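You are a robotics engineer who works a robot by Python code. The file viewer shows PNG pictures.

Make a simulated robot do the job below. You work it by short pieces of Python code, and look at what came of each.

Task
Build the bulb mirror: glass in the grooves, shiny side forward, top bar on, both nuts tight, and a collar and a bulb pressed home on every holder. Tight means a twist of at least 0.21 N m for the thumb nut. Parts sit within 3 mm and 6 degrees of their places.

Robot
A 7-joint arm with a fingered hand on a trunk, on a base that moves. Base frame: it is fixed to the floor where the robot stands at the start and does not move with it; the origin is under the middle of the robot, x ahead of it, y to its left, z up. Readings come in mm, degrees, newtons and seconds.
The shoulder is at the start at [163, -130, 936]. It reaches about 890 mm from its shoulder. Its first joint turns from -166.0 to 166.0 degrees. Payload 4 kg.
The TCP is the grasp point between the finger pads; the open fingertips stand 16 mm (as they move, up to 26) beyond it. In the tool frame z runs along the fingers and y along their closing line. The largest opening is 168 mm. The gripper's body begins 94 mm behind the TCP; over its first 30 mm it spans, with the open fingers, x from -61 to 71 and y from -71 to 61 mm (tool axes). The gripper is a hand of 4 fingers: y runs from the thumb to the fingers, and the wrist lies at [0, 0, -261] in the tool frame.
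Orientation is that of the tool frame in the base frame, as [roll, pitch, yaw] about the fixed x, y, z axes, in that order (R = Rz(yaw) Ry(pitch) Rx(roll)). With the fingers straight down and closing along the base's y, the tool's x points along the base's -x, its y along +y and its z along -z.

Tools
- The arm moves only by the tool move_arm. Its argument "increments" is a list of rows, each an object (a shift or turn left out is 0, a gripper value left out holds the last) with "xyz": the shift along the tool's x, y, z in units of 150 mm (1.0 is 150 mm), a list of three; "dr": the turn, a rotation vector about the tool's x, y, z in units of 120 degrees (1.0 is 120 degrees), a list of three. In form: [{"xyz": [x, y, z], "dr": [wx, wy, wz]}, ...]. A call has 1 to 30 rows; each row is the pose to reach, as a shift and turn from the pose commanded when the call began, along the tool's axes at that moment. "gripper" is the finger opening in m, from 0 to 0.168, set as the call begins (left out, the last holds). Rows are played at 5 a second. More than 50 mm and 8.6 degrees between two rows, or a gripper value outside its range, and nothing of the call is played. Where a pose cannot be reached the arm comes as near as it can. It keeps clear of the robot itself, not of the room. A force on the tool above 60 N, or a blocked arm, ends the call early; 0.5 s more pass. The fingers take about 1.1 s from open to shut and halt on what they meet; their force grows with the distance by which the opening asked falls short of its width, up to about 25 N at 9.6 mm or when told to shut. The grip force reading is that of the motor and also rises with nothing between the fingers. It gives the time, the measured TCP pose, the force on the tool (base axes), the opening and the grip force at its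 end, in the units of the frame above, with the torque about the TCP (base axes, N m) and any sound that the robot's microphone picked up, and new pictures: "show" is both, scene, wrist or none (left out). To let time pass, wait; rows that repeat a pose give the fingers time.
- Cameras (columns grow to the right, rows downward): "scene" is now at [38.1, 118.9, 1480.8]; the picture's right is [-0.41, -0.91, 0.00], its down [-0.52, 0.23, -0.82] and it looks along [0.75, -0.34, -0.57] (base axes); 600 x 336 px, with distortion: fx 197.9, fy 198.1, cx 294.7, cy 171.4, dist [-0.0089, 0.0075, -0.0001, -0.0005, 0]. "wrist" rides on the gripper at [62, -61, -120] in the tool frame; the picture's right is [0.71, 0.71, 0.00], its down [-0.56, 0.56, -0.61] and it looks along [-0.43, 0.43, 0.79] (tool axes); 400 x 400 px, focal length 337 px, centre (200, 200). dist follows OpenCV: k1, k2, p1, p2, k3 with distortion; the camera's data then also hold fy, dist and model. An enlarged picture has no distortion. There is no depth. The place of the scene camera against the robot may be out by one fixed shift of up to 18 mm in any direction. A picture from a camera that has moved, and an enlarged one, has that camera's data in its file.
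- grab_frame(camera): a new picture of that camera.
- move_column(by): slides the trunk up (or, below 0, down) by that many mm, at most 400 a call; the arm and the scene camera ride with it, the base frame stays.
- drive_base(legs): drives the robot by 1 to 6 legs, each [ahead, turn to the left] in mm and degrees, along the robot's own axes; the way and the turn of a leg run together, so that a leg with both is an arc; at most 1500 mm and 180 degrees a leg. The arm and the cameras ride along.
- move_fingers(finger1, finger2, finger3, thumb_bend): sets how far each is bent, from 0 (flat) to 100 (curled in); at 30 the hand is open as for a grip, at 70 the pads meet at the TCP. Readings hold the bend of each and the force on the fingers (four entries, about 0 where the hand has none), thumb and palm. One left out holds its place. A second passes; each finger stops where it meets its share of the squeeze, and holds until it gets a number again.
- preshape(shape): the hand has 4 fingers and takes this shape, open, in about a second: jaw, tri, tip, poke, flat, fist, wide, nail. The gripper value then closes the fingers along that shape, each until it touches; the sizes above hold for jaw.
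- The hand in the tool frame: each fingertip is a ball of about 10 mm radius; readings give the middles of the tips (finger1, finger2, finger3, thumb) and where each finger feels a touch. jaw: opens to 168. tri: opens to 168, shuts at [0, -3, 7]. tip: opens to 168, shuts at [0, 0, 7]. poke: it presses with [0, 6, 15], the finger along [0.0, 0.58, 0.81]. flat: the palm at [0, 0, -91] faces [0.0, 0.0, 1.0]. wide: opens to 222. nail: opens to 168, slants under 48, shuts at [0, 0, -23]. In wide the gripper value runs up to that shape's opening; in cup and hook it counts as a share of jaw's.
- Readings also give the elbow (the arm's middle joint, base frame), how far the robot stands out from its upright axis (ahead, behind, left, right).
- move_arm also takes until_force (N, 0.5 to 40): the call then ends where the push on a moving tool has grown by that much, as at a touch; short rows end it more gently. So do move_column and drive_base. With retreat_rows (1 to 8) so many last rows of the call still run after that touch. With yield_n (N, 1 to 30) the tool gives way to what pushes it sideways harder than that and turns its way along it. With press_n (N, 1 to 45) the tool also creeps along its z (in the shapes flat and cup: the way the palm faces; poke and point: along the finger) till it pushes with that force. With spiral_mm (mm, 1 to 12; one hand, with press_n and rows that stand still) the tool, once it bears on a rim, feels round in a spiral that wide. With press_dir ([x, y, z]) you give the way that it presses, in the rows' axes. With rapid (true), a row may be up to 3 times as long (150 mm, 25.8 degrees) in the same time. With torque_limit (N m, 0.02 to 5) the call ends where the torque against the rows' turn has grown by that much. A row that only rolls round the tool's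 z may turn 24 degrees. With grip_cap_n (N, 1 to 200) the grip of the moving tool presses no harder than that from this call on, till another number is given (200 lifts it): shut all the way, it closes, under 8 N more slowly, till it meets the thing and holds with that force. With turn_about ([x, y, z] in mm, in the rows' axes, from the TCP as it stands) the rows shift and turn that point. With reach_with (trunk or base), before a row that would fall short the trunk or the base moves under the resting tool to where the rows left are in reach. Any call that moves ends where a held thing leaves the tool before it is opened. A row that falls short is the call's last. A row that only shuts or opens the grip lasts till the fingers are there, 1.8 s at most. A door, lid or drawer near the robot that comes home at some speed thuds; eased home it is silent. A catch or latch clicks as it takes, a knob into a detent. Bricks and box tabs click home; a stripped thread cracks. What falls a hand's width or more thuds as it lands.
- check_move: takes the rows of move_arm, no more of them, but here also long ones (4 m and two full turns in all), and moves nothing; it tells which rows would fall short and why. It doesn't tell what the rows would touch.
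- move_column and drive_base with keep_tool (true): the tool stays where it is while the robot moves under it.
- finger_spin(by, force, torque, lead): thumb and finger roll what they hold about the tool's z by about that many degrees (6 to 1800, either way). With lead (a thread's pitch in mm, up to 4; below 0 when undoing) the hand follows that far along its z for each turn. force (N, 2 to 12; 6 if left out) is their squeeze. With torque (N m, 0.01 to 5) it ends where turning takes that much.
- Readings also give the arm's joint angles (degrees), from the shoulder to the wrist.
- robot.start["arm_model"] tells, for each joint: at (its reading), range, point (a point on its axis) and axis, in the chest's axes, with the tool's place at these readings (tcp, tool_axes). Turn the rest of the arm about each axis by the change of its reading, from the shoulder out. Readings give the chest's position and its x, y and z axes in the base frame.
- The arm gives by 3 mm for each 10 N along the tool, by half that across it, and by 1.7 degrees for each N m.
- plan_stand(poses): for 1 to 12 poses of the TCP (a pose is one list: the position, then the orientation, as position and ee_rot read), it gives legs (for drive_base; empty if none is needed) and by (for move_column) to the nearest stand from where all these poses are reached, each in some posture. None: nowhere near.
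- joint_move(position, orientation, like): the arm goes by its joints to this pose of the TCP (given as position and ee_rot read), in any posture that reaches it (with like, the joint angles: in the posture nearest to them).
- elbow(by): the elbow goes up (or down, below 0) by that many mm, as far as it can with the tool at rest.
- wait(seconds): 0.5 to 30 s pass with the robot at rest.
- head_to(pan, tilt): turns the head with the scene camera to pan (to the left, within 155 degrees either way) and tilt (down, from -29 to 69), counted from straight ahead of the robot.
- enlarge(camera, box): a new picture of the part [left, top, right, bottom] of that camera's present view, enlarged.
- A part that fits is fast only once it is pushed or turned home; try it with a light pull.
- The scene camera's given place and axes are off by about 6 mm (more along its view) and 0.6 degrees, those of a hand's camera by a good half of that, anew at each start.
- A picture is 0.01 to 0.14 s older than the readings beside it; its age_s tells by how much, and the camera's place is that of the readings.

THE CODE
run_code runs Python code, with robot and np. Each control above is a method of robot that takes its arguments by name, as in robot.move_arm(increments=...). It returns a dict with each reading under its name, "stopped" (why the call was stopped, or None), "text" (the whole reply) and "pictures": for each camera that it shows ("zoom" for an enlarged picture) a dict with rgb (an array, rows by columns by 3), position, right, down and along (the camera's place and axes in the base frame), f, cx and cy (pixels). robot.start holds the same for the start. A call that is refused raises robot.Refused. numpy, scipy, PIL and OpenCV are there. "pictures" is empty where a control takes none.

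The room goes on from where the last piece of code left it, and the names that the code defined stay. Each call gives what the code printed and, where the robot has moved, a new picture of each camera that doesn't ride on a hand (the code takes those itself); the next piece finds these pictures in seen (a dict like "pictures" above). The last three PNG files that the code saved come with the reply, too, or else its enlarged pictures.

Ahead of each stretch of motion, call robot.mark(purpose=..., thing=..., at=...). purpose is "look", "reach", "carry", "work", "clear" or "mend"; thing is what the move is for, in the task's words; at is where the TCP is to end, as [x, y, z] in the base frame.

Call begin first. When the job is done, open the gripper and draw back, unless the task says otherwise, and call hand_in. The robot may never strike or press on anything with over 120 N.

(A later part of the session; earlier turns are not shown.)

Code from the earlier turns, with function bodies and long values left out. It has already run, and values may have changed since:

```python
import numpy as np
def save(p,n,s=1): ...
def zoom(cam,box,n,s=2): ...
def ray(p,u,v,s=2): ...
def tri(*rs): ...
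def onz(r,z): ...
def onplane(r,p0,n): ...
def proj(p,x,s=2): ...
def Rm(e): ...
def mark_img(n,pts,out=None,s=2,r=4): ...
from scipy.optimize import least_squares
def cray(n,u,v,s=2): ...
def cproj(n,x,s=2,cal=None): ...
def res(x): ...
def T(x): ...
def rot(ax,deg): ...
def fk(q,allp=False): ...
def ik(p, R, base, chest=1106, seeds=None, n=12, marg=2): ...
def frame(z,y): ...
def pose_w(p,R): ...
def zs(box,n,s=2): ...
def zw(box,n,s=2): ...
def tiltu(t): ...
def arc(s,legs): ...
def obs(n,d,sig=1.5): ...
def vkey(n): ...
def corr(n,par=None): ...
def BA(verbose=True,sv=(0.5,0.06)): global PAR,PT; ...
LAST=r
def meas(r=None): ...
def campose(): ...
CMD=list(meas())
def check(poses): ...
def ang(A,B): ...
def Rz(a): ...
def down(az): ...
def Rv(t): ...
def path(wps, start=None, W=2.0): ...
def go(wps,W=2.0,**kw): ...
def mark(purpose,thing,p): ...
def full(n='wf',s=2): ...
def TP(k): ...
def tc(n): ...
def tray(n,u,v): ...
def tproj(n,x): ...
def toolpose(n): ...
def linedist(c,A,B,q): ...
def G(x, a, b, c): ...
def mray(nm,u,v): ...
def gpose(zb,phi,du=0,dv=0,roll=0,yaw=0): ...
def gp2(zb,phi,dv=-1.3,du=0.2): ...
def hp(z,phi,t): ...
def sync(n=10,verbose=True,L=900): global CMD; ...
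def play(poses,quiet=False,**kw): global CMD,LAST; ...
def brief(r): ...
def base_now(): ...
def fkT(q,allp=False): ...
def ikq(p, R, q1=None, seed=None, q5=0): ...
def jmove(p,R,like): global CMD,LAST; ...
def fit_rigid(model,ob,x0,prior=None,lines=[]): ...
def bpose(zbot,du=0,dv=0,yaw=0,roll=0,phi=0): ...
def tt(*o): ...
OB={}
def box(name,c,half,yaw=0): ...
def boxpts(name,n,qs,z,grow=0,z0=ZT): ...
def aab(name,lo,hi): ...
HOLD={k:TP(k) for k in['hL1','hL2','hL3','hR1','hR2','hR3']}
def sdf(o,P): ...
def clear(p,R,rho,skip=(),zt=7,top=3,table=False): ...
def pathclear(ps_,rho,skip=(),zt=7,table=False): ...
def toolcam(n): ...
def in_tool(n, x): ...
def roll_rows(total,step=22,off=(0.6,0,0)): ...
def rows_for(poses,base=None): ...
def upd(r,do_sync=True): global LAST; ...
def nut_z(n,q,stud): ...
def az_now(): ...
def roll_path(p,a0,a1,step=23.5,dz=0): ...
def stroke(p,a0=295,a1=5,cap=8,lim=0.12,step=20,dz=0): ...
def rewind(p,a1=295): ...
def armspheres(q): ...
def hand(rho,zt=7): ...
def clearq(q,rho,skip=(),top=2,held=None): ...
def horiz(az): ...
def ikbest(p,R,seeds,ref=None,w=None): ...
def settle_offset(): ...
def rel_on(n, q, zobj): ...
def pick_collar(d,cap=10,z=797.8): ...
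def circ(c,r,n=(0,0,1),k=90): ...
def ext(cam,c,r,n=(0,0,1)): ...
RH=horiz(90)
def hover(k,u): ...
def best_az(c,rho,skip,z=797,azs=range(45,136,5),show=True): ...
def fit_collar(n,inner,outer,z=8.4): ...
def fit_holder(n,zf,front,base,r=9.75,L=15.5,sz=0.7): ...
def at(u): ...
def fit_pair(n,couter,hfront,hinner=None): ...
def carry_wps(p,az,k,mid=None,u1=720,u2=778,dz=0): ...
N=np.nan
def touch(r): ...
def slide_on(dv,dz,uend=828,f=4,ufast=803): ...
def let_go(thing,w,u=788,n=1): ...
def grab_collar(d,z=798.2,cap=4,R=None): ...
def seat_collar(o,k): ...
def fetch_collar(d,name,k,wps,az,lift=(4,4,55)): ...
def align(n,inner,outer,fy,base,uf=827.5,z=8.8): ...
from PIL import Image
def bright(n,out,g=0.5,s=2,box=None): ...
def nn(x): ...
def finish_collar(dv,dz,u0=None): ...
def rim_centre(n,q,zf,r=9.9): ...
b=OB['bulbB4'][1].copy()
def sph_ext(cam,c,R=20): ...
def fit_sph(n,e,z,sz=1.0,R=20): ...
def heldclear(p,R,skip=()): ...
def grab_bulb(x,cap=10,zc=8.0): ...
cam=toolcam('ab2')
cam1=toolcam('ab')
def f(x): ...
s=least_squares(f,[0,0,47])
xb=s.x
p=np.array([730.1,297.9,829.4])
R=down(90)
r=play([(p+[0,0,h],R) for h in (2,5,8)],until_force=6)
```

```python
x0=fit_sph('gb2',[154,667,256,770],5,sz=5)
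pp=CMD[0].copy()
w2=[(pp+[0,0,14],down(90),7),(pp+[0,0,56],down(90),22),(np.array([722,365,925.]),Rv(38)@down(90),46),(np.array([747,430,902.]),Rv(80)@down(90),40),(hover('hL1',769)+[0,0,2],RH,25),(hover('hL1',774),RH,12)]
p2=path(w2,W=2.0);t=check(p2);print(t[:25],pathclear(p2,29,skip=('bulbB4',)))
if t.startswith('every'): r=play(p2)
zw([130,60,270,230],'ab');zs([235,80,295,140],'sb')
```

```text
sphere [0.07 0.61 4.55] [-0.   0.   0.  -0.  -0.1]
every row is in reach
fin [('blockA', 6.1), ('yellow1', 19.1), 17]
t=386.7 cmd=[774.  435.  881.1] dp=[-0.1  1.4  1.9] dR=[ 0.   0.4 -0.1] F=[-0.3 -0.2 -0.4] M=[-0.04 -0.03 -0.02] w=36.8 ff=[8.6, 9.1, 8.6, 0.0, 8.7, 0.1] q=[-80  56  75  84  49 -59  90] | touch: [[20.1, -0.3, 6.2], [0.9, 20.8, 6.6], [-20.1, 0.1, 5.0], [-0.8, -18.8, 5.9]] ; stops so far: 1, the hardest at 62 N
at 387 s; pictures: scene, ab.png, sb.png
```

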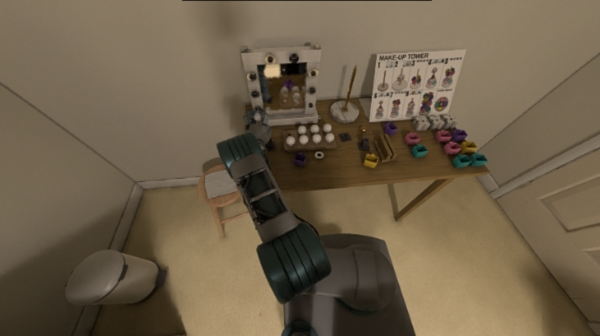

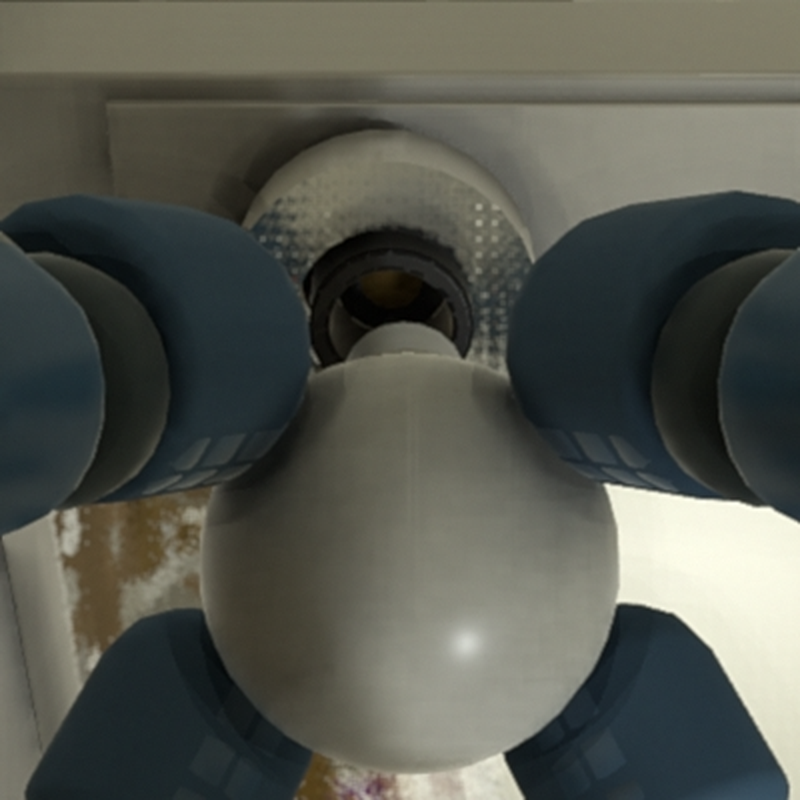

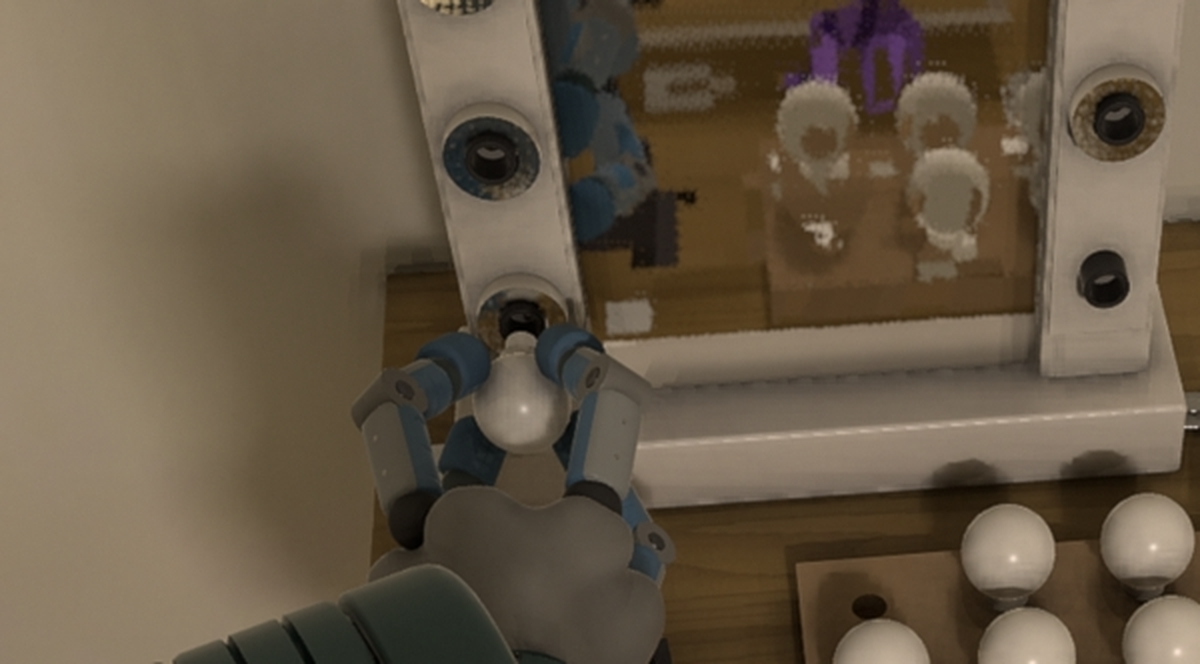

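```python
OB.pop('bulbB4')
zw([172,95,228,151],'ab2');bright('ab2','ab2',0.55);zs([250,105,266,123],'sb2');bright('sb2','sb2',0.7)
```

```text
at 387 s; pictures: ab2.png, sb2.png
```

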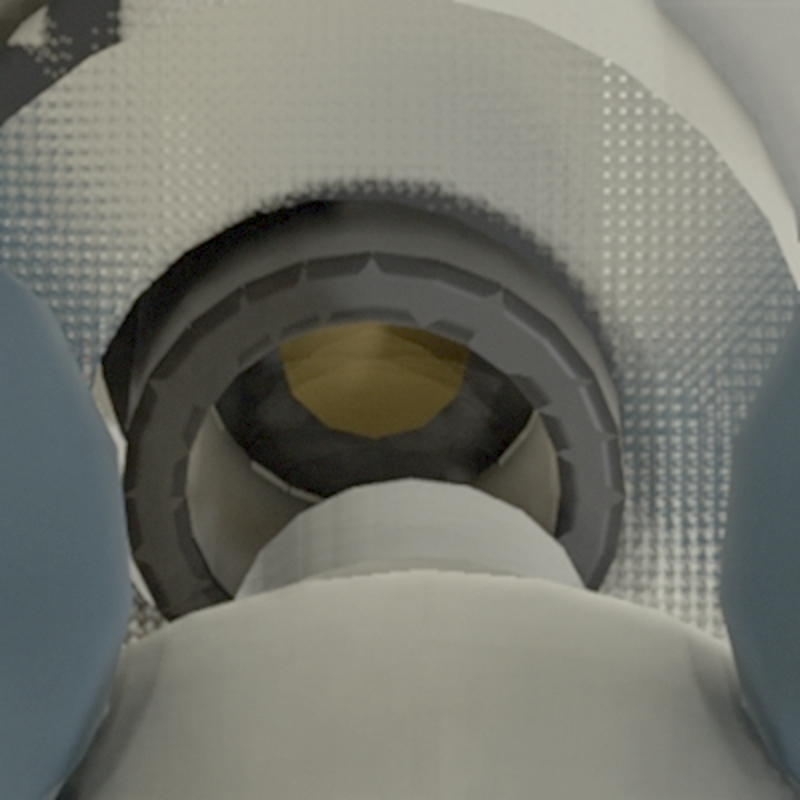

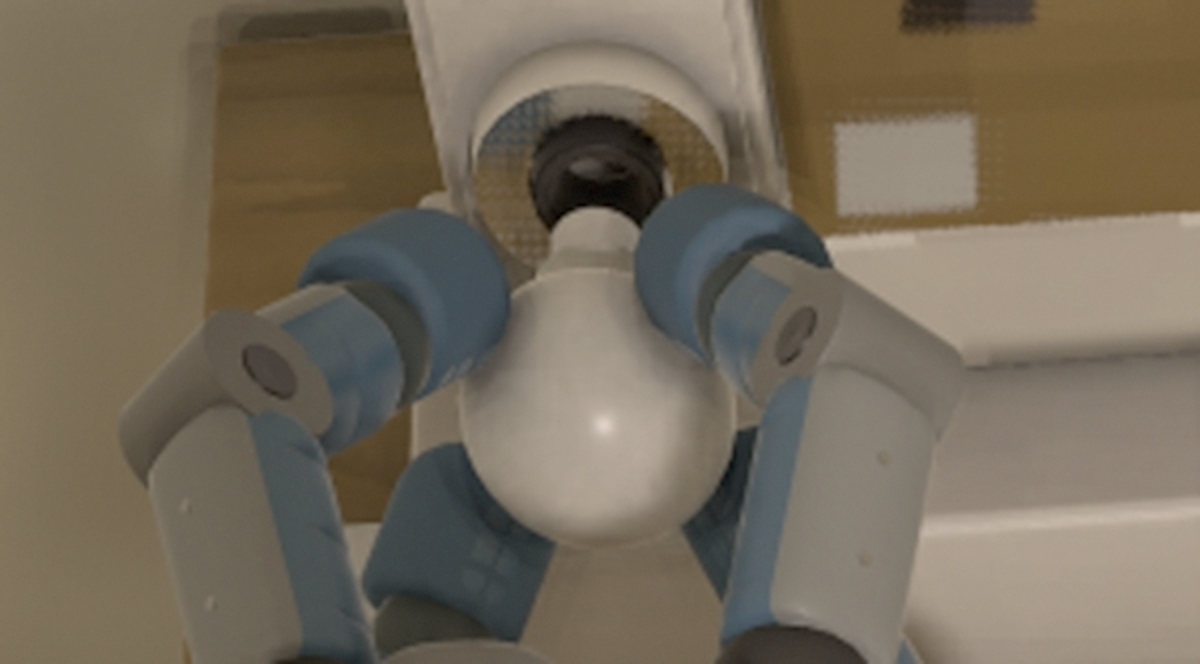

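```python
xs=fit_sph('ab',[201,620,353,773],4.6,sz=1)
cw=toolcam('ab2');cs=tc('sb2')
def f(x):
    r=np.r_[ext(cw,x[:3],9.9)-[123,625,252,N],ext(cw,x[:3],x[3])-[186,560,322,N],(x[2]-53.5)/0.3];return r[~np.isnan(r)]
s=least_squares(f,[0,0,53,7.3]);print('holder',s.x.round(2),s.fun.round(1));h=s.x[:3]
R=CMD[1]
def dist_poly(U,q):
    A=U;B=np.roll(U,-1,0);AB=B-A;t=np.clip(((q-A)*AB).sum(1)/(AB*AB).sum(1),0,1);D=A+t[:,None]*AB-q;i=np.argmin((D*D).sum(1))
    return np.linalg.norm(D[i])*np.sign(np.linalg.norm(q-U.mean(0))-np.linalg.norm(A[i]+t[i]*AB[i]-U.mean(0)))
def f(x):
    L,rs,a,b_=x[:4];sh=np.array([0,x[4],x[5]]);n=np.array([a,b_,1.]);n/=np.linalg.norm(n);tip=xs+L*n
    U=np.array([proj(cw,p) for p in circ(tip,rs,n,120)])
    r=[dist_poly(U,np.array(q,float))/3 for q in[(411,478),(265,548),(556,540),(355,486),(467,484),(305,511),(517,507)]]
    T=lambda p:CMD[0]+sh+R@p
    r+=list(sph_ext(cs,T(xs))-[460,736,268,548])
    e=ext(cs,T(tip),rs,R@n)-[550,640,207,N];r+=list(e[:3])
    e=ext(cs,T(h),9.9,R@[0,0,1.])-[532,666,N,N];r+=list(e[:2]/2)
    r+=[a/0.05,b_/0.05]
    return np.array(r)
s=least_squares(f,[40,7,0,0,0,0]);print(s.x.round(3),s.fun.round(1))
L,rs,a,b_=s.x[:4];n=np.array([a,b_,1.]);n/=np.linalg.norm(n);print('tip',xs+L*n,'axis',R@n,'holder-tip',R@(h-xs-L*n))
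```

```text
sphere [-0.22  1.15  5.51] [-0.2  0.2 -0.   0.1  0.9]
holder [-0.69 -1.   53.33  7.3 ] [-1.3  0.3  2.9  2.  -0.9 -3.  -0.6]
[36.887  6.624  0.007 -0.02   1.122 -0.721] [-0.4  0.4  0.1  0.  -0.1 -0.1 -0.3  0.1  1.7 -1.9  1.4  0.4  0.3  0.5 -2.4 -2.7  0.1 -0.4]
tip [ 0.04672127  0.3988519  42.38567908] axis [ 0.99976573  0.01955192 -0.0092848 ] holder-tip [10.94738152  0.47169345 -1.51169356]
at 387 s; pictures: none, as the robot has not moved
```

```python
p=CMD[0]+[8,0.3,-1.0]
r=play([(CMD[0]+[5,0.3,-1.0],RH),(p,RH)])
zw([172,100,228,156],'ab2');bright('ab2','ab2',0.55);zs([250,105,266,123],'sb2');bright('sb2','sb2',0.7)
```

```text
t=387.5 cmd=[782.  435.3 880.1] dp=[-0.3  0.4  0.7] dR=[ 0.   0.4 -0.2] F=[-0.4 -0.5  0. ] M=[-0.01 -0.    0.01] w=36.8 ff=[8.6, 8.9, 8.4, 0.0, 8.7, 0.1] q=[-78  54  75  82  48 -58  88] | touch: [[20.2, -0.3, 6.1], [0.5, 21.2, 5.8], [-19.3, -0.3, 5.3], [-0.3, -19.7, 5.6]] ; stops so far: 1, the hardest at 62 N
at 387 s; pictures: scene, ab2.png, sb2.png
```

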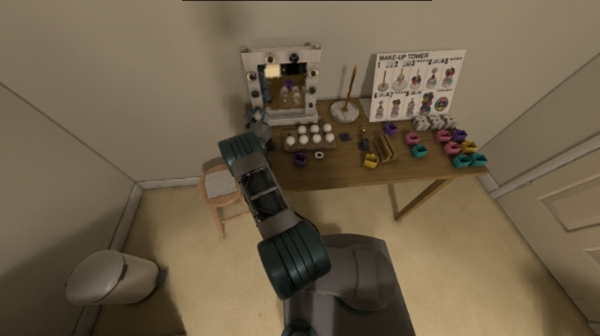

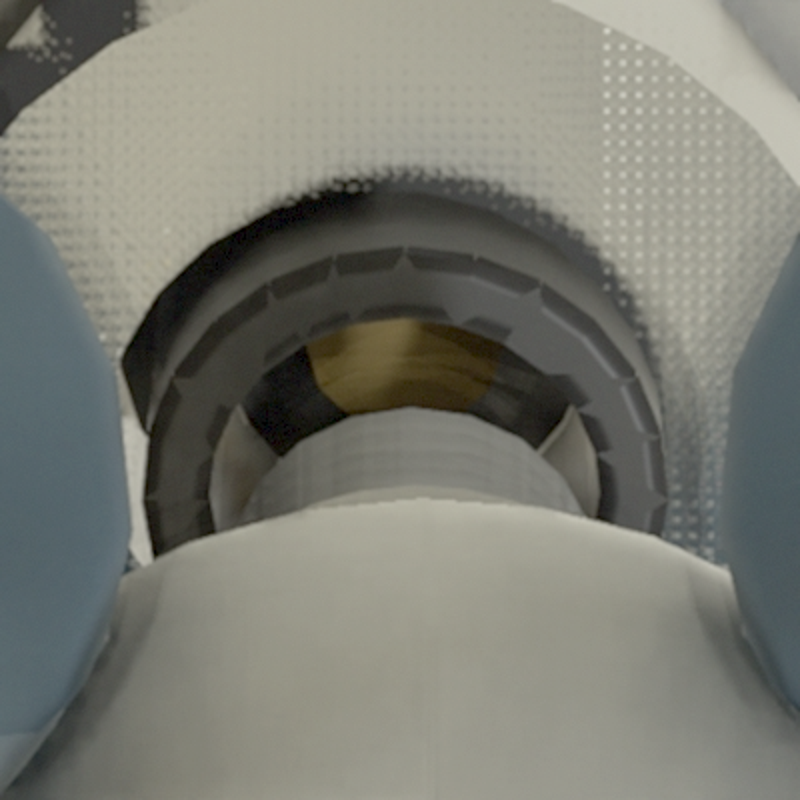

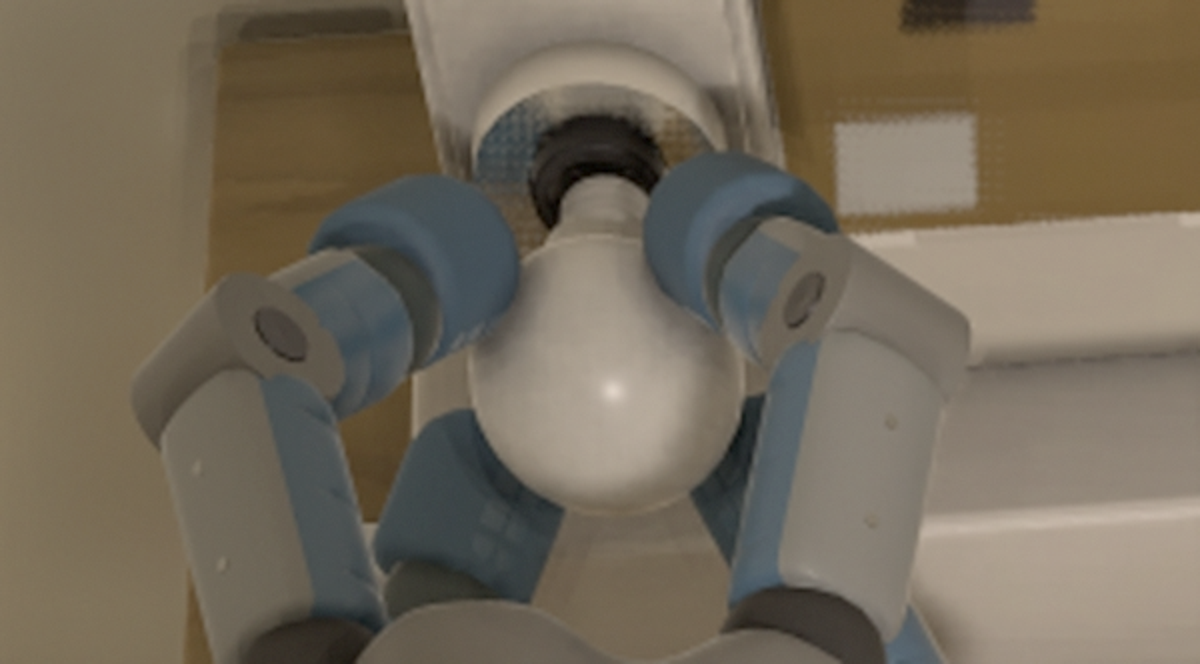

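```python
def fit_hold2(n,outer,inner,zf,sz=0.3):
    cw=toolcam(n)
    def f(x):
        r=np.r_[ext(cw,x[:3],9.9)-outer,ext(cw,x[:3],7.3)-inner,(x[2]-zf)/sz];return r[~np.isnan(r)]
    s=least_squares(f,[0,0,zf]);print('holder',s.x.round(2),s.fun.round(1));return s.x
h=fit_hold2('ab2',[145,668,246,N],[211,599,318,N],45.4)
def tip_from(n,q,zt,rs=6.62):
    o,d=ray(toolcam(n),*q);x=o+d*(zt-o[2])/d[2];return x-rs*np.array([1,-1,0])/2**.5
tip=tip_from('ab2',(411,407),42.4);print(tip,RH@(h-tip))
cs=tc('sb2')
T=lambda p:CMD[0]+RH@p
print('scene: holder',ext(cs,T(h),9.9,[1,0,0]).round(),'tip',ext(cs,T(tip),6.62,[1,0,0]).round(),'sphere',sph_ext(cs,T(xs)).round(),'px/mm',proj(cs,T(h)+[0,1,0])-proj(cs,T(h)))
im=Image.open('sb2.png').crop((500,90,700,290)).resize((800,800),Image.BICUBIC);im=im.point(lambda v:int(255*(v/255)**0.7));im.save('sb3.png')
```

```text
holder [ 0.95 -0.9  45.1 ] [-0.9 -0.6  3.   1.9 -0.4 -3.1 -1. ]
[-0.12235027  0.43120762 42.4       ] [ 2.70383873  1.69959977 -0.18065942]
scene: holder [524. 658. 146. 253.] tip [558. 647. 174. 245.] sphere [467. 743. 231. 513.] px/mm [-6.66185418  0.4456295 ]
at 387 s; pictures: sb3.png
```

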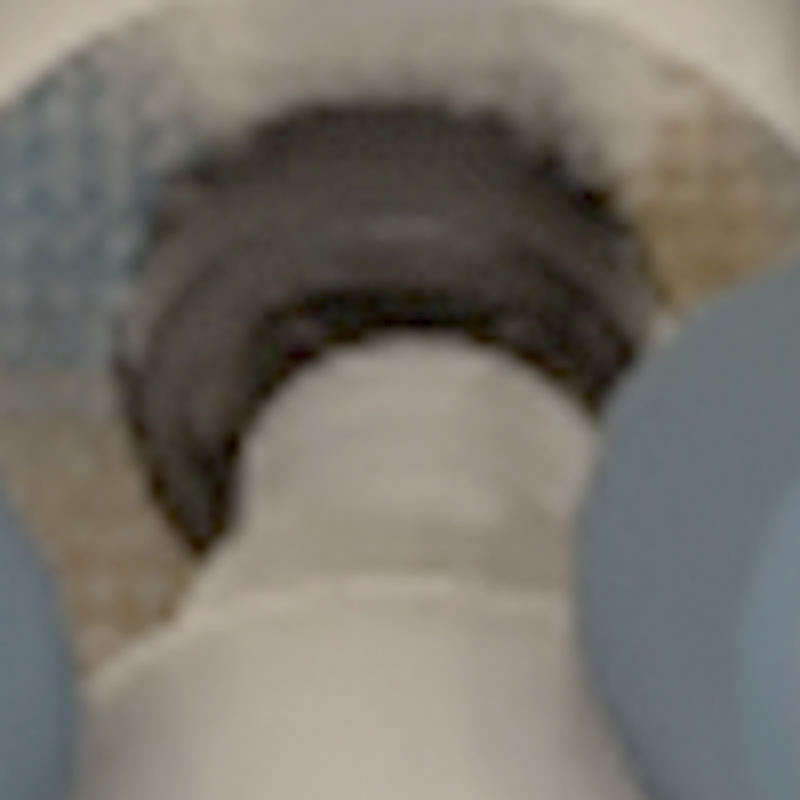

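```python
v=CMD[0][1]+1.2;z=CMD[0][2]-0.1
r=play([(np.array([u,v,z]),RH) for u in (783,786,789,792,795,798,801)],until_force=5)
zw([130,60,270,230],'bb');zs([250,105,266,123],'sb2');bright('sb2','sb2',0.7)
```

```text
t=389.6 cmd=[797.2 436.6 880.2] dp=[-1.3 -0.8  0.8] dR=[-0.   0.3 -0.2] F=[-2.1 -1.8 -0.3] M=[-0.01 -0.05 -0.03] w=37.1 ff=[9.4, 10.4, 9.2, 0.0, 8.4, 0.0] q=[-75  52  76  80  46 -57  86] | touch: [[19.6, 0.0, 5.0], [0.0, 20.4, 6.1], [-19.8, -0.1, 5.2], [-0.2, -18.7, 5.8]] ; heard: snap ; stops so far: 1, the hardest at 62 N ; stopped in row 7: the force on the tool changed by as much as was asked; the commanded pose now lies on the row's line, as far along as the tool got
at 390 s; pictures: scene, bb.png, sb2.png
```

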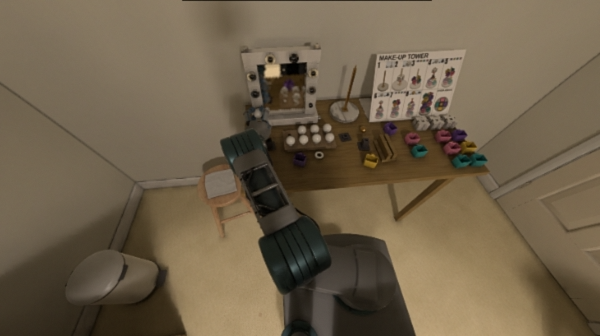

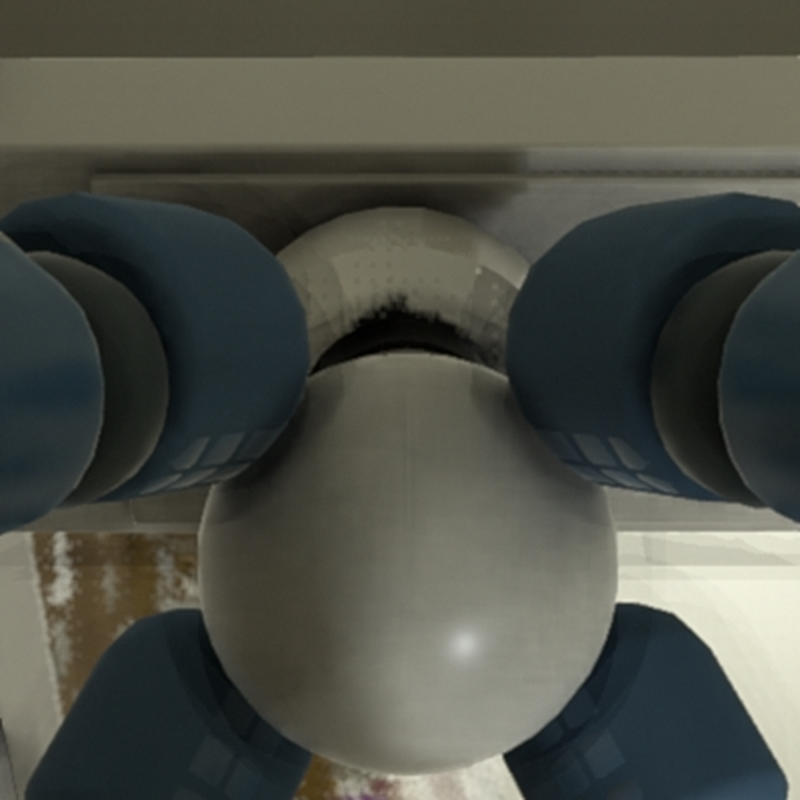

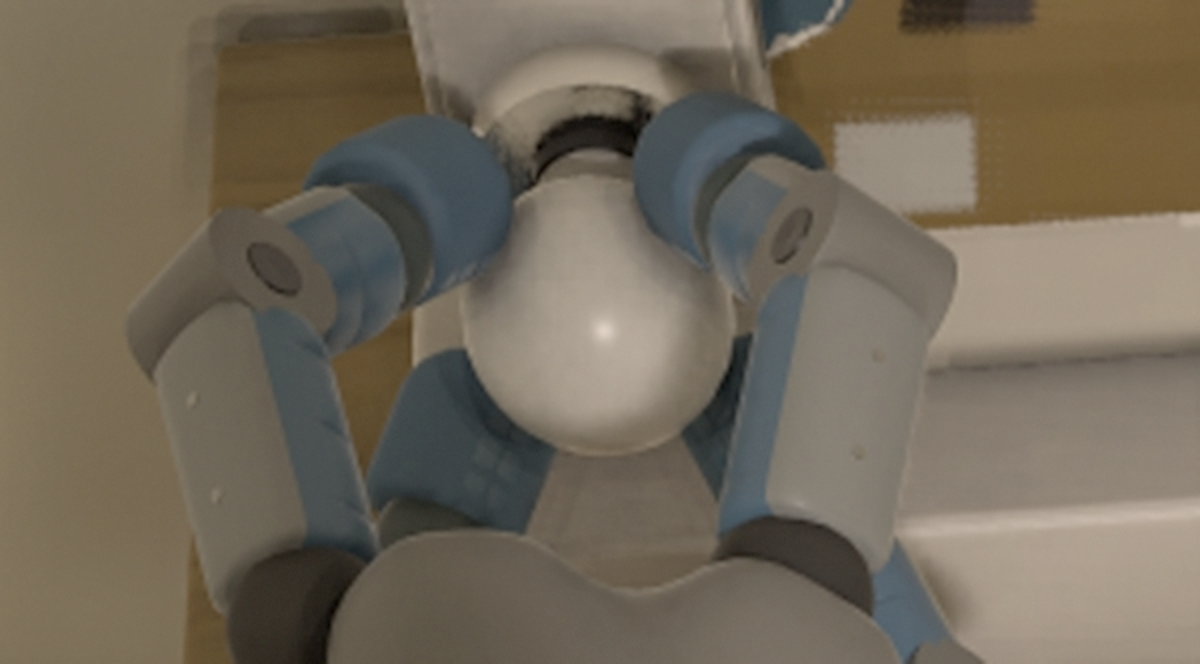

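```python
p=CMD[0]+[-3.2,-0.2,0]
mark('work','bulb',p)
r=play([(CMD[0]+[-1.8,-0.2,0],RH),(p,RH),(p,RH)])
zs([250,105,266,123],'sb4');bright('sb4','sb4',0.7)
```

```text
t=390.2 cmd=[794.  436.4 880.2] dp=[ 1.5 -0.7  0.9] dR=[ 0.   0.4 -0.2] F=[4.7 0.6 0.1] M=[ 0.03 -0.04 -0.01] w=37.1 ff=[9.2, 9.8, 8.8, 0.1, 8.1, 0.1] q=[-75  52  76  80  46 -57  86] | touch: [[19.6, -0.4, 6.2], [0.5, 18.9, 6.5], [-19.9, 0.1, 5.3], [-0.1, -19.3, 5.5]] ; stops so far: 1, the hardest at 62 N
at 390 s; pictures: scene, sb4.png
```

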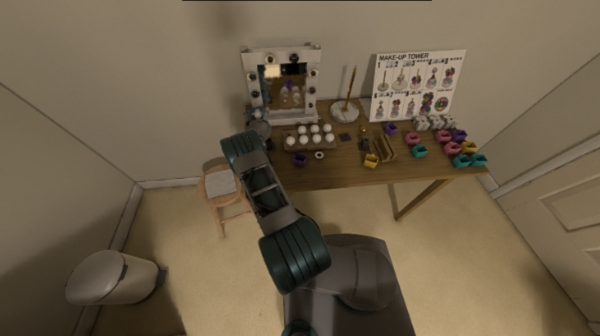

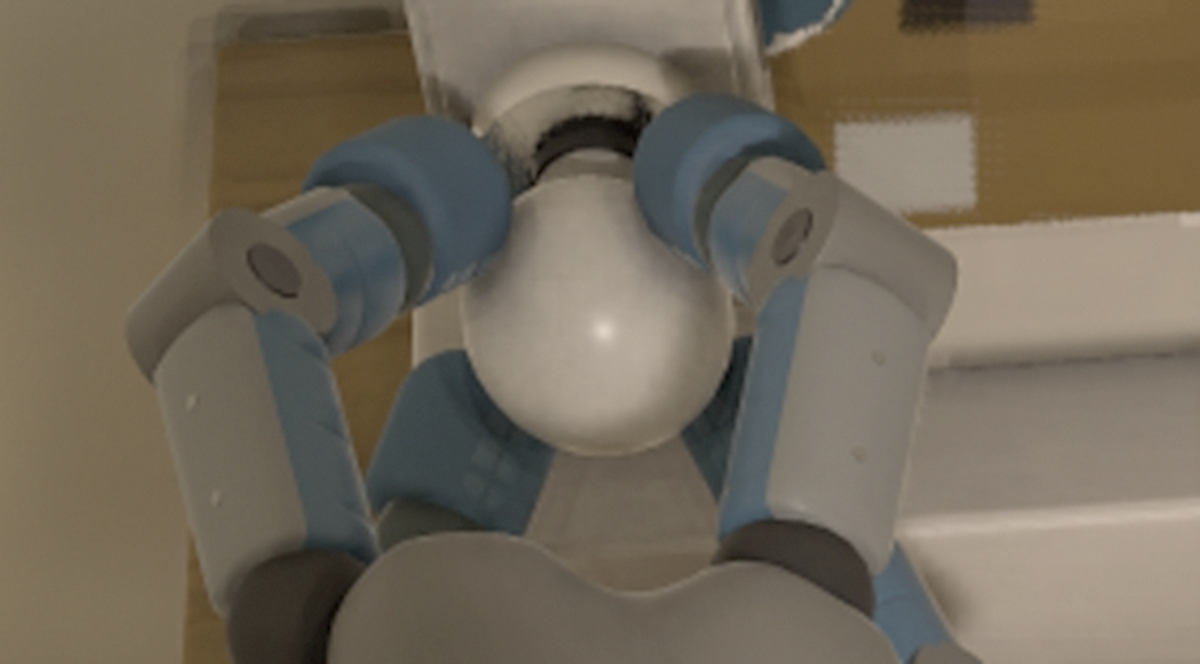

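```python
def put_bulb(k): OB['b'+k]=('sph',np.r_[802.3,HOLD[k][1],HOLD[k][2]],20)
put_bulb('hL1')
b=OB['bulbB3'][1].copy()
p0=CMD[0]+[0.5,-0.8,0.5]
wc=[(np.array([783,435.3,882.]),RH,12),(np.array([766,435,893.]),Rv(86)@down(90),16)]
pc=[(p0,RH)]+path(wc,start=(p0,RH),W=1.5)
for p,R in pc: print(p.round(),clear(p,R,35.5,top=2))
pb=np.r_[b[:2],878]
wb=[(np.array([748,420,908.]),Rv(72)@down(90),35),(np.array([733,320,925.]),Rv(30)@down(90),46),(pb+[0,3,30],Rv(2)@down(90),46),(pb,down(90),30)]
ps=path(wb,start=pc[-1],W=2.2);print(len(ps),check(pc+ps)[:300])
for p,R in ps: print(p.round(),clear(p,R,35.5,skip=('bulbB3',),top=2))
```

```text
[795. 436. 881.] [('bhL1', 5.8), ('blockA', 6.0)]
[791. 435. 881.] [('bhL1', 6.4), ('blockA', 6.5)]
[781. 435. 884.] [('bhL1', 7.4), ('blockA', 11.0)]
[770. 435. 890.] [('bhL1', 10.9), ('blockA', 14.8)]
[766. 435. 893.] [('bhL1', 13.2), ('blockA', 16.5)]
14 every row is in reach
fingertips at the last pose, as now bent (base frame): [[792.0, -24.0, 872.0], [779.0, -60.0, 872.0], [743.0, -46.0, 872.0], [757.0, -11.0, 872.0]]
[764. 433. 895.] [('bhL1', 14.0), ('blockA', 18.5)]
[757. 427. 900.] [('bhL1', 17.9), ('blockA', 25.1)]
[750. 416. 907.] [('bhL1', 25.3), ('blockA', 40.7)]
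[745. 400. 911.] [('bhL1', 34.2), ('bulbF4', 51.8)]
[742. 381. 915.] [('bhL1', 41.6), ('bulbF4', 51.1)]
[739. 362. 918.] [('bhL1', 51.6), ('bulbF4', 56.6)]
[737. 344. 921.] [('bulbF4', 59.5), ('bhL1', 64.5)]
[734. 324. 923.] [('bulbF4', 61.0), ('bulbF3', 77.0)]
[733. 303. 921.] [('bulbF4', 63.3), ('bulbF3', 68.5)]
[732. 281. 917.] [('bulbF4', 59.1), ('cR2', 59.7)]
[732. 259. 911.] [('hR2', 44.2), ('cR2', 46.3)]
[731. 244. 898.] [('hR2', 37.9), ('cR2', 41.2)]
[731. 238. 885.] [('bulbF3', 38.9), ('hR2', 39.2)]
[731. 237. 878.] [('bulbB2', 33.9), ('bulbF3', 34.2)]
at 390 s; pictures: scene
```

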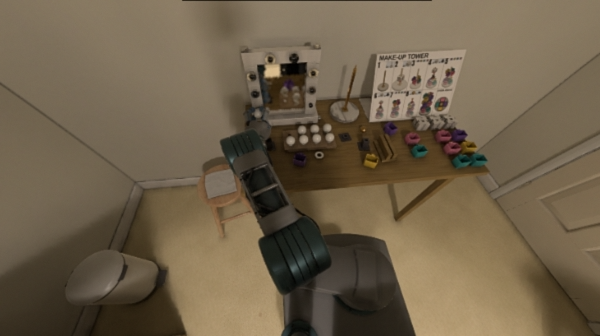

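```python
mark('clear','bulb',pc[-1][0])
r=play([pc[0]]+pc,gripper=0.054)
zw([130,40,270,210],'db')
mark('reach','bulb',np.r_[b[:2],829.4])
ps=path(wb,W=2.2);t=check(ps);print(t[:25])
if t.startswith('every'): r=play(ps)
zw([130,50,270,190],'pb');zs([235,80,295,140],'sb')
```

```text
t=391.8 cmd=[766. 435. 893.] dp=[ 1.   1.6 -0.5] dR=[ 0.  -0.   0.2] F=[ 0.1 -0.1 -0.2] M=[ 0.02  0.03 -0.02] w=54.0 ff=[0.0, 0.0, 0.0, 0.0, 0.1, 0.0] q=[-78  55  68  92  45 -57  87] | stops so far: 1, the hardest at 62 N
every row is in reach
fin
t=395.1 cmd=[731.1 237.5 878. ] dp=[-0.1  1.6 -0.2] dR=[0.1 0.2 0.1] F=[-0.1 -0.  -0.1] M=[ 0.01  0.01 -0.01] w=54.1 ff=[0.0, 0.0, 0.0, 0.0, 0.0, 0.0] q=[-25  25  46  72   0  63  44] | stops so far: 1, the hardest at 62 N
at 395 s; pictures: scene, db.png, pb.png, sb.png
```

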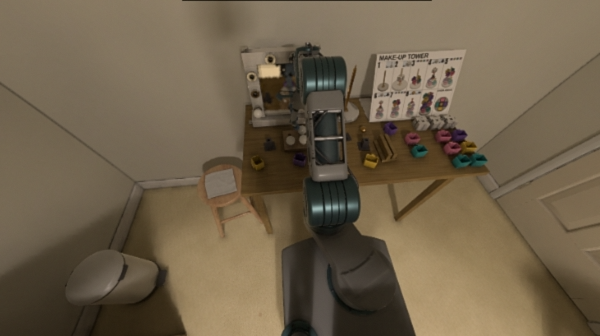

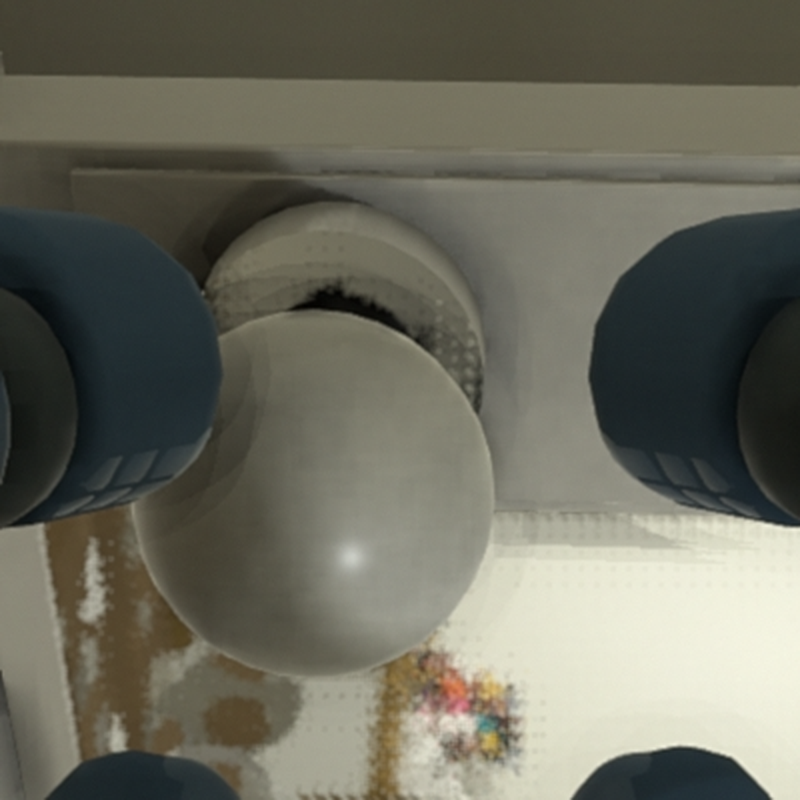

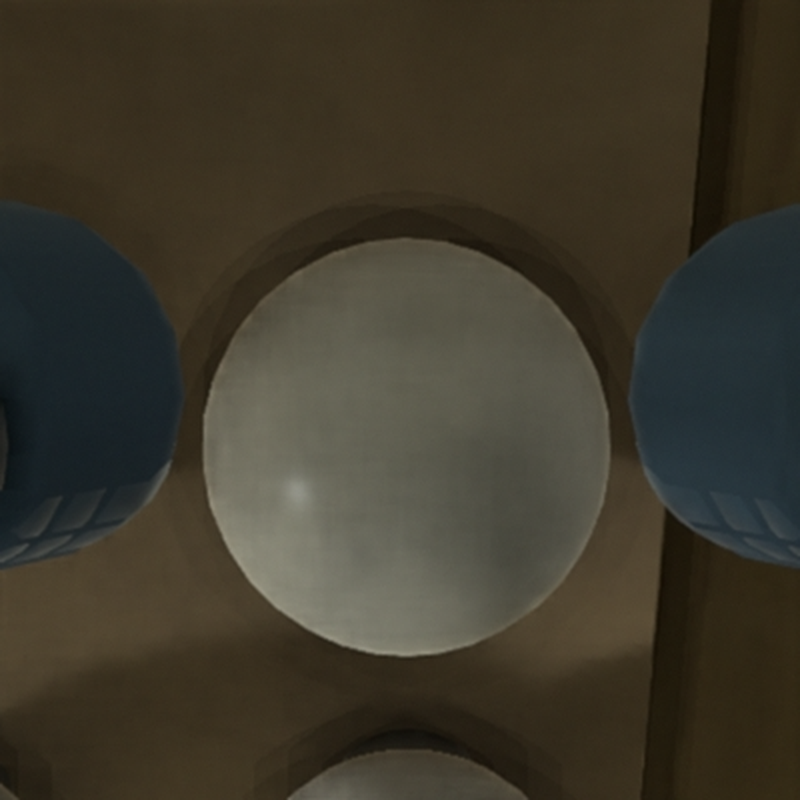

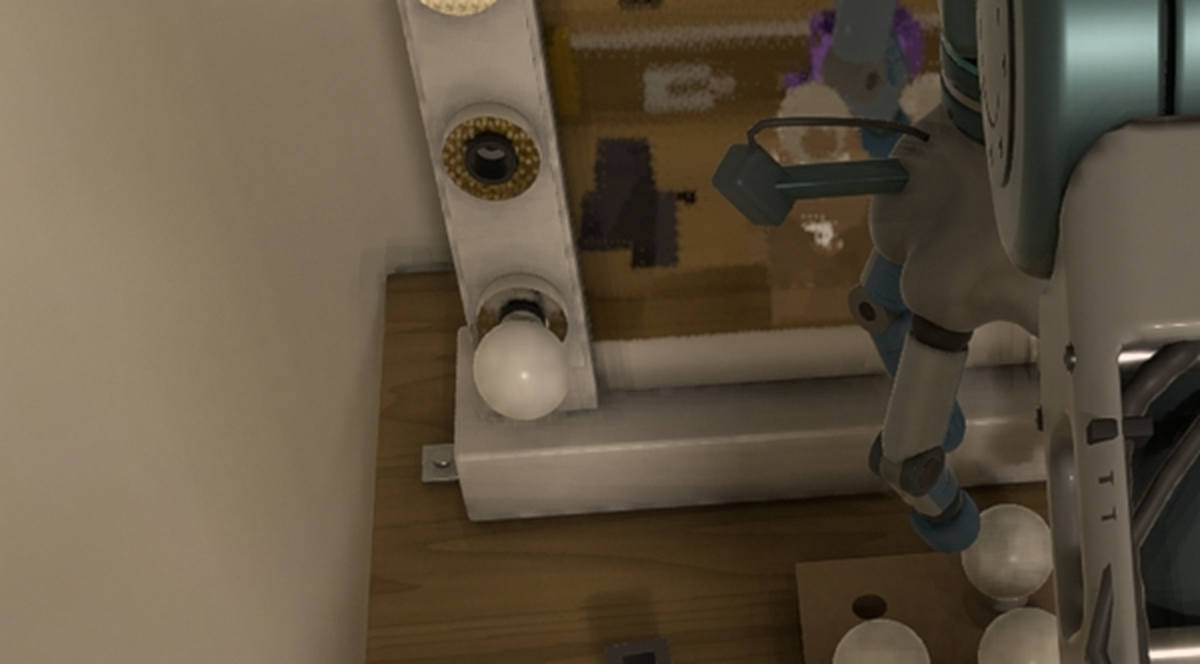

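```python
x=fit_sph('pb',[203,610,238,657],53.5,sz=0.5)
def bulb_pose(x,name,w=0.45,z=829.2):
    a=(CMD[0]+CMD[1]@(x-[0.1,0.4,0]))[:2];m=OB[name][1][:2]+[-0.4,0];print('seen',a.round(2),'model',m.round(2))
    return np.r_[w*a+(1-w)*m,z]
def fetch_bulb(p,name,k,wps,R=None,lift=56,ulook=781):
    R=down(90) if R is None else R
    ps=path([(p+[0,0,14],R,6),(p+[0,0,lift],R,22)]+wps+[(hover(k,ulook),RH,10)],start=(p,R),W=2.0)
    t=check([(p,R)]+ps)
    if not t.startswith('every'): print(t);return
    pc=pathclear(ps,29,skip=(name,));hc=min([heldclear(a,b_,(name,k,'c'+k[1:],'tray'))+[i] for i,(a,b_) in enumerate(ps)],key=lambda a:a[0][1]);print(pc,hc)
    if pc[0][1]<3 or hc[0][1]<5: return
    r=go([(p+[0,0,28],R,20),(p,R,14)],W=1.5)
    if np.linalg.norm(r['wrist_force'])>5: print('force!');return r
    r=play([(p,R)]*2,gripper=0.0,grip_cap_n=10)
    zw([130,90,270,230],'gb')
    ff=np.array(r['finger forces'])[[0,1,2,4]]
    if 35<r['width']<39 and ff.mean()>7.8:
        mark('carry','bulb',hover(k,797))
        r=play(ps)
        if not r['stopped']: OB.pop(name)
    return r
p=bulb_pose(x,'bulbB3')
r=fetch_bulb(p,'bulbB3','hL2',[(np.array([715,325,950.]),Rv(38)@down(90),46),(np.array([740,425,963.]),Rv(82)@down(90),40),(hover('hL2',769),RH,25)])
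zw([130,60,270,230],'ab');zw([172,100,228,156],'ab2');bright('ab2','ab2',0.55);zs([247,90,263,108],'sb2');bright('sb2','sb2',0.7)
```

```text
sphere [ 0.57  0.06 53.62] [-0.8  0.8  0.6 -0.6  0.2]
seen [731.23 238.04] model [730.74 237.47]
[('bulbF3', 11.6), ('bulbB2', 11.6), 0] [('postL', 14.0), ('glass', 31.4), 18]
t=396.4 cmd=[731.  237.7 829.2] dp=[-0.7 -0.1 -0.8] dR=[0.1 0.2 0.1] F=[ 0.1  0.1 -0.1] M=[-0.01  0.01  0.03] w=54.1 ff=[0.0, 0.0, 0.0, 0.0, 0.0, 0.1] q=[-25  25  50  73   0  56  44] | stops so far: 1, the hardest at 62 N
t=398.0 cmd=[731.  237.7 829.2] dp=[-0.5  0.1 -0.6] dR=[0.1 0.2 0.1] F=[0.9 0.9 0.5] M=[ 0.02 -0.02  0.03] w=36.8 ff=[8.5, 10.2, 8.3, 0.1, 10.4, 0.0] q=[-25  25  50  73   0  56  44] | mean force: [0.13, 0.32, 0.38] ; touch: [[20.3, 0.3, 6.0], [0.6, 18.8, 6.5], [-20.4, 0.2, 5.2], [-0.1, -20.3, 5.0]] ; stops so far: 1, the hardest at 62 N
t=402.3 cmd=[781.  434.9 960.5] dp=[ 0.2 -0.4 -0.4] dR=[-0.2  0.1  0.1] F=[0.7 0.8 0.2] M=[-0.03 -0.01 -0.03] w=36.9 ff=[8.5, 10.0, 8.4, 0.1, 10.1, 0.0] q=[-75  52  59  96  44 -57  84] | touch: [[20.8, 0.0, 5.7], [-0.4, 20.6, 5.8], [-20.1, 0.8, 5.4], [0.2, -19.1, 4.5]] ; stops so far: 1, the hardest at 62 N
at 402 s; pictures: scene, ab.png, ab2.png, sb2.png
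```

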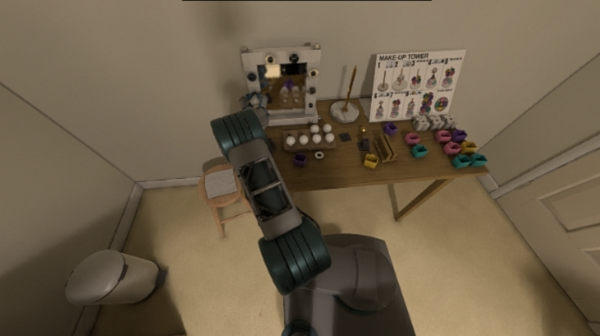

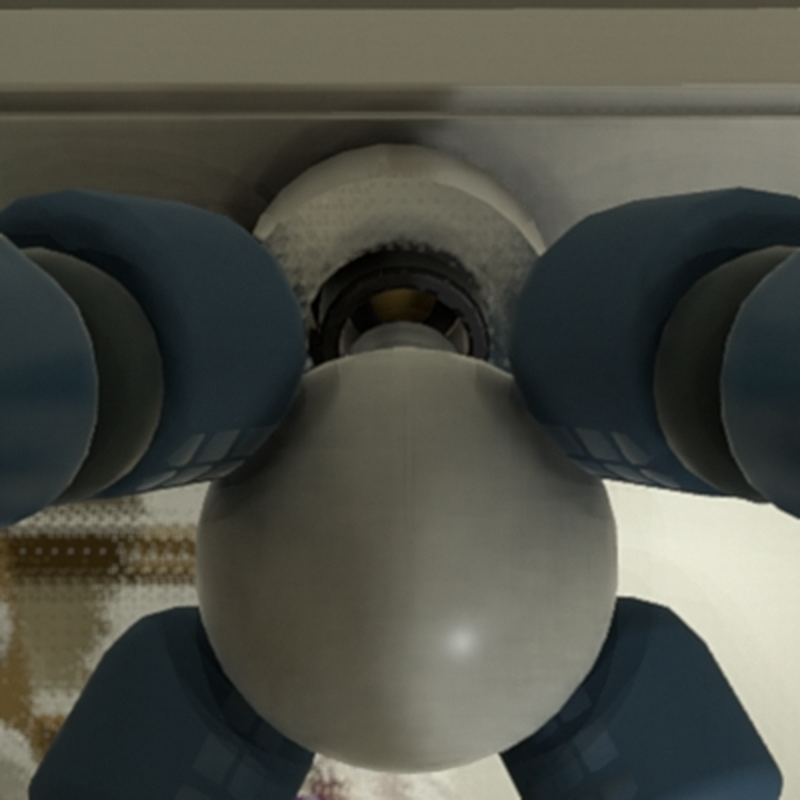

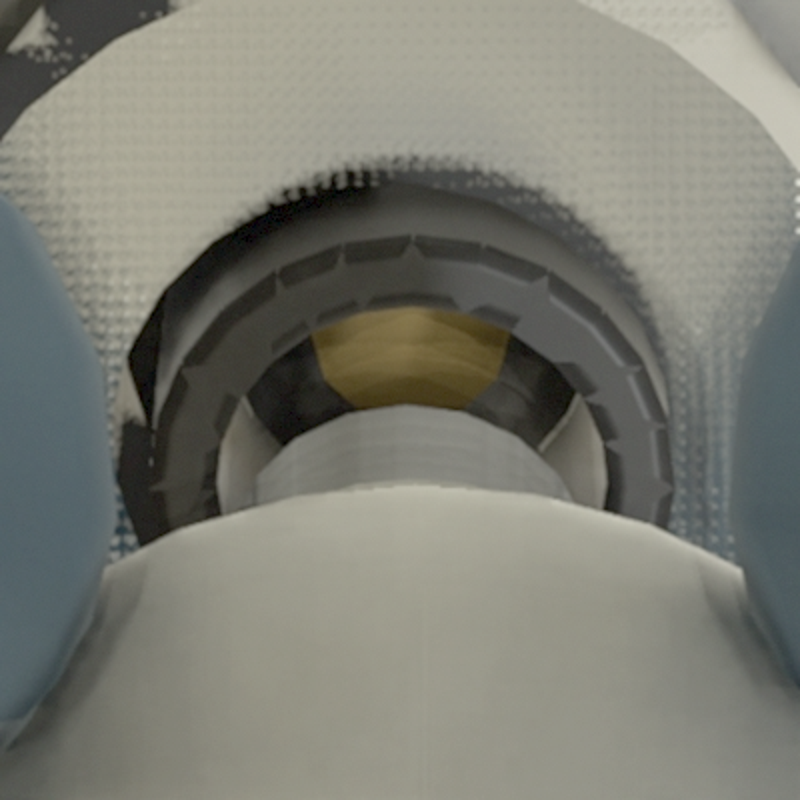

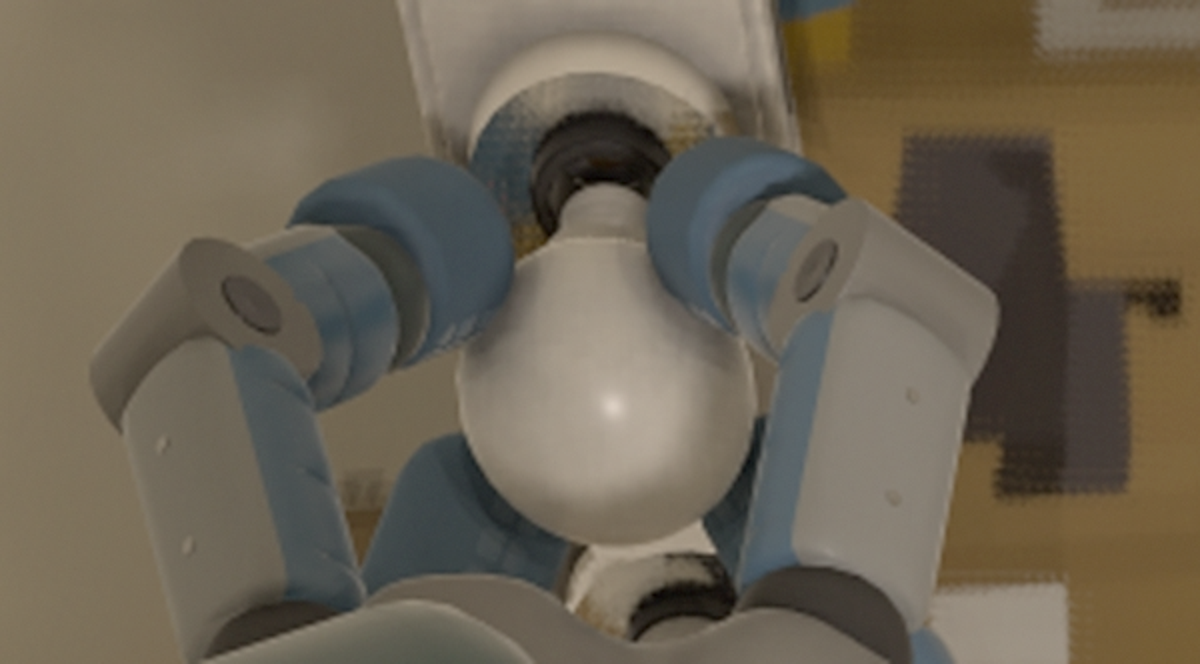

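```python
def bulb_offset(sph,outer,inner,tipq,uf=827.4,bias=0.7):
    xs=fit_sph('ab',sph,4.8,sz=0.7)
    h=fit_hold2('ab2',outer,inner,uf-CMD[0][0])
    tip=tip_from('ab2',tipq,xs[2]+36.9);o=CMD[1]@(h-tip);print('lean',np.degrees((CMD[1]@(tip-xs))[1:]/36.9).round(1),'offset',o.round(2));o[1]-=bias;return o
def press_bulb(o,uend=801,f=5):
    v=CMD[0][1]+o[1];z=CMD[0][2]+o[2]
    mark('work','bulb',[uend-3.5,v,z])
    us=[CMD[0][0]+1.5]+list(np.linspace(CMD[0][0]+1.5,uend,7)[1:])
    return play([(np.array([u,v,z]),RH) for u in us],until_force=f)
o=bulb_offset([196,618,347,773],[151,674,235,N],[217,608,307,N],(405,404))
if np.abs(o[1:]).max()<2.5: r=press_bulb(o)
zw([130,60,270,230],'bb');zs([247,90,263,108],'sb2');bright('sb2','sb2',0.7)
```

```text
sphere [0.27 0.18 4.51] [-0.7  0.7  0.9 -0.9 -0.4]
holder [ 1.27 -0.85 45.62] [ 0.3 -0.3  2.9  2.9 -2.9 -3.1 -2.6]
lean [ 0.2 -0.5] offset [4.22 1.29 0.3 ]
t=404.4 cmd=[797.8 435.5 960.8] dp=[-0.5 -0.5 -1.3] dR=[-0.1  0.1 -0. ] F=[-1.9 -1.5 -0.5] M=[0.01 0.01 0.01] w=37.2 ff=[9.0, 10.5, 9.4, 0.1, 10.4, 0.0] q=[-72  49  59  94  42 -56  82] | touch: [[20.3, -0.1, 4.9], [-0.5, 19.4, 6.0], [-19.8, 0.4, 4.7], [-0.6, -20.2, 4.1]] ; heard: snap ; stops so far: 1, the hardest at 62 N ; stopped in row 7: the force on the tool changed by as much as was asked; the commanded pose now lies on the row's line, as far along as the tool got
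at 404 s; pictures: scene, bb.png, sb2.png
```

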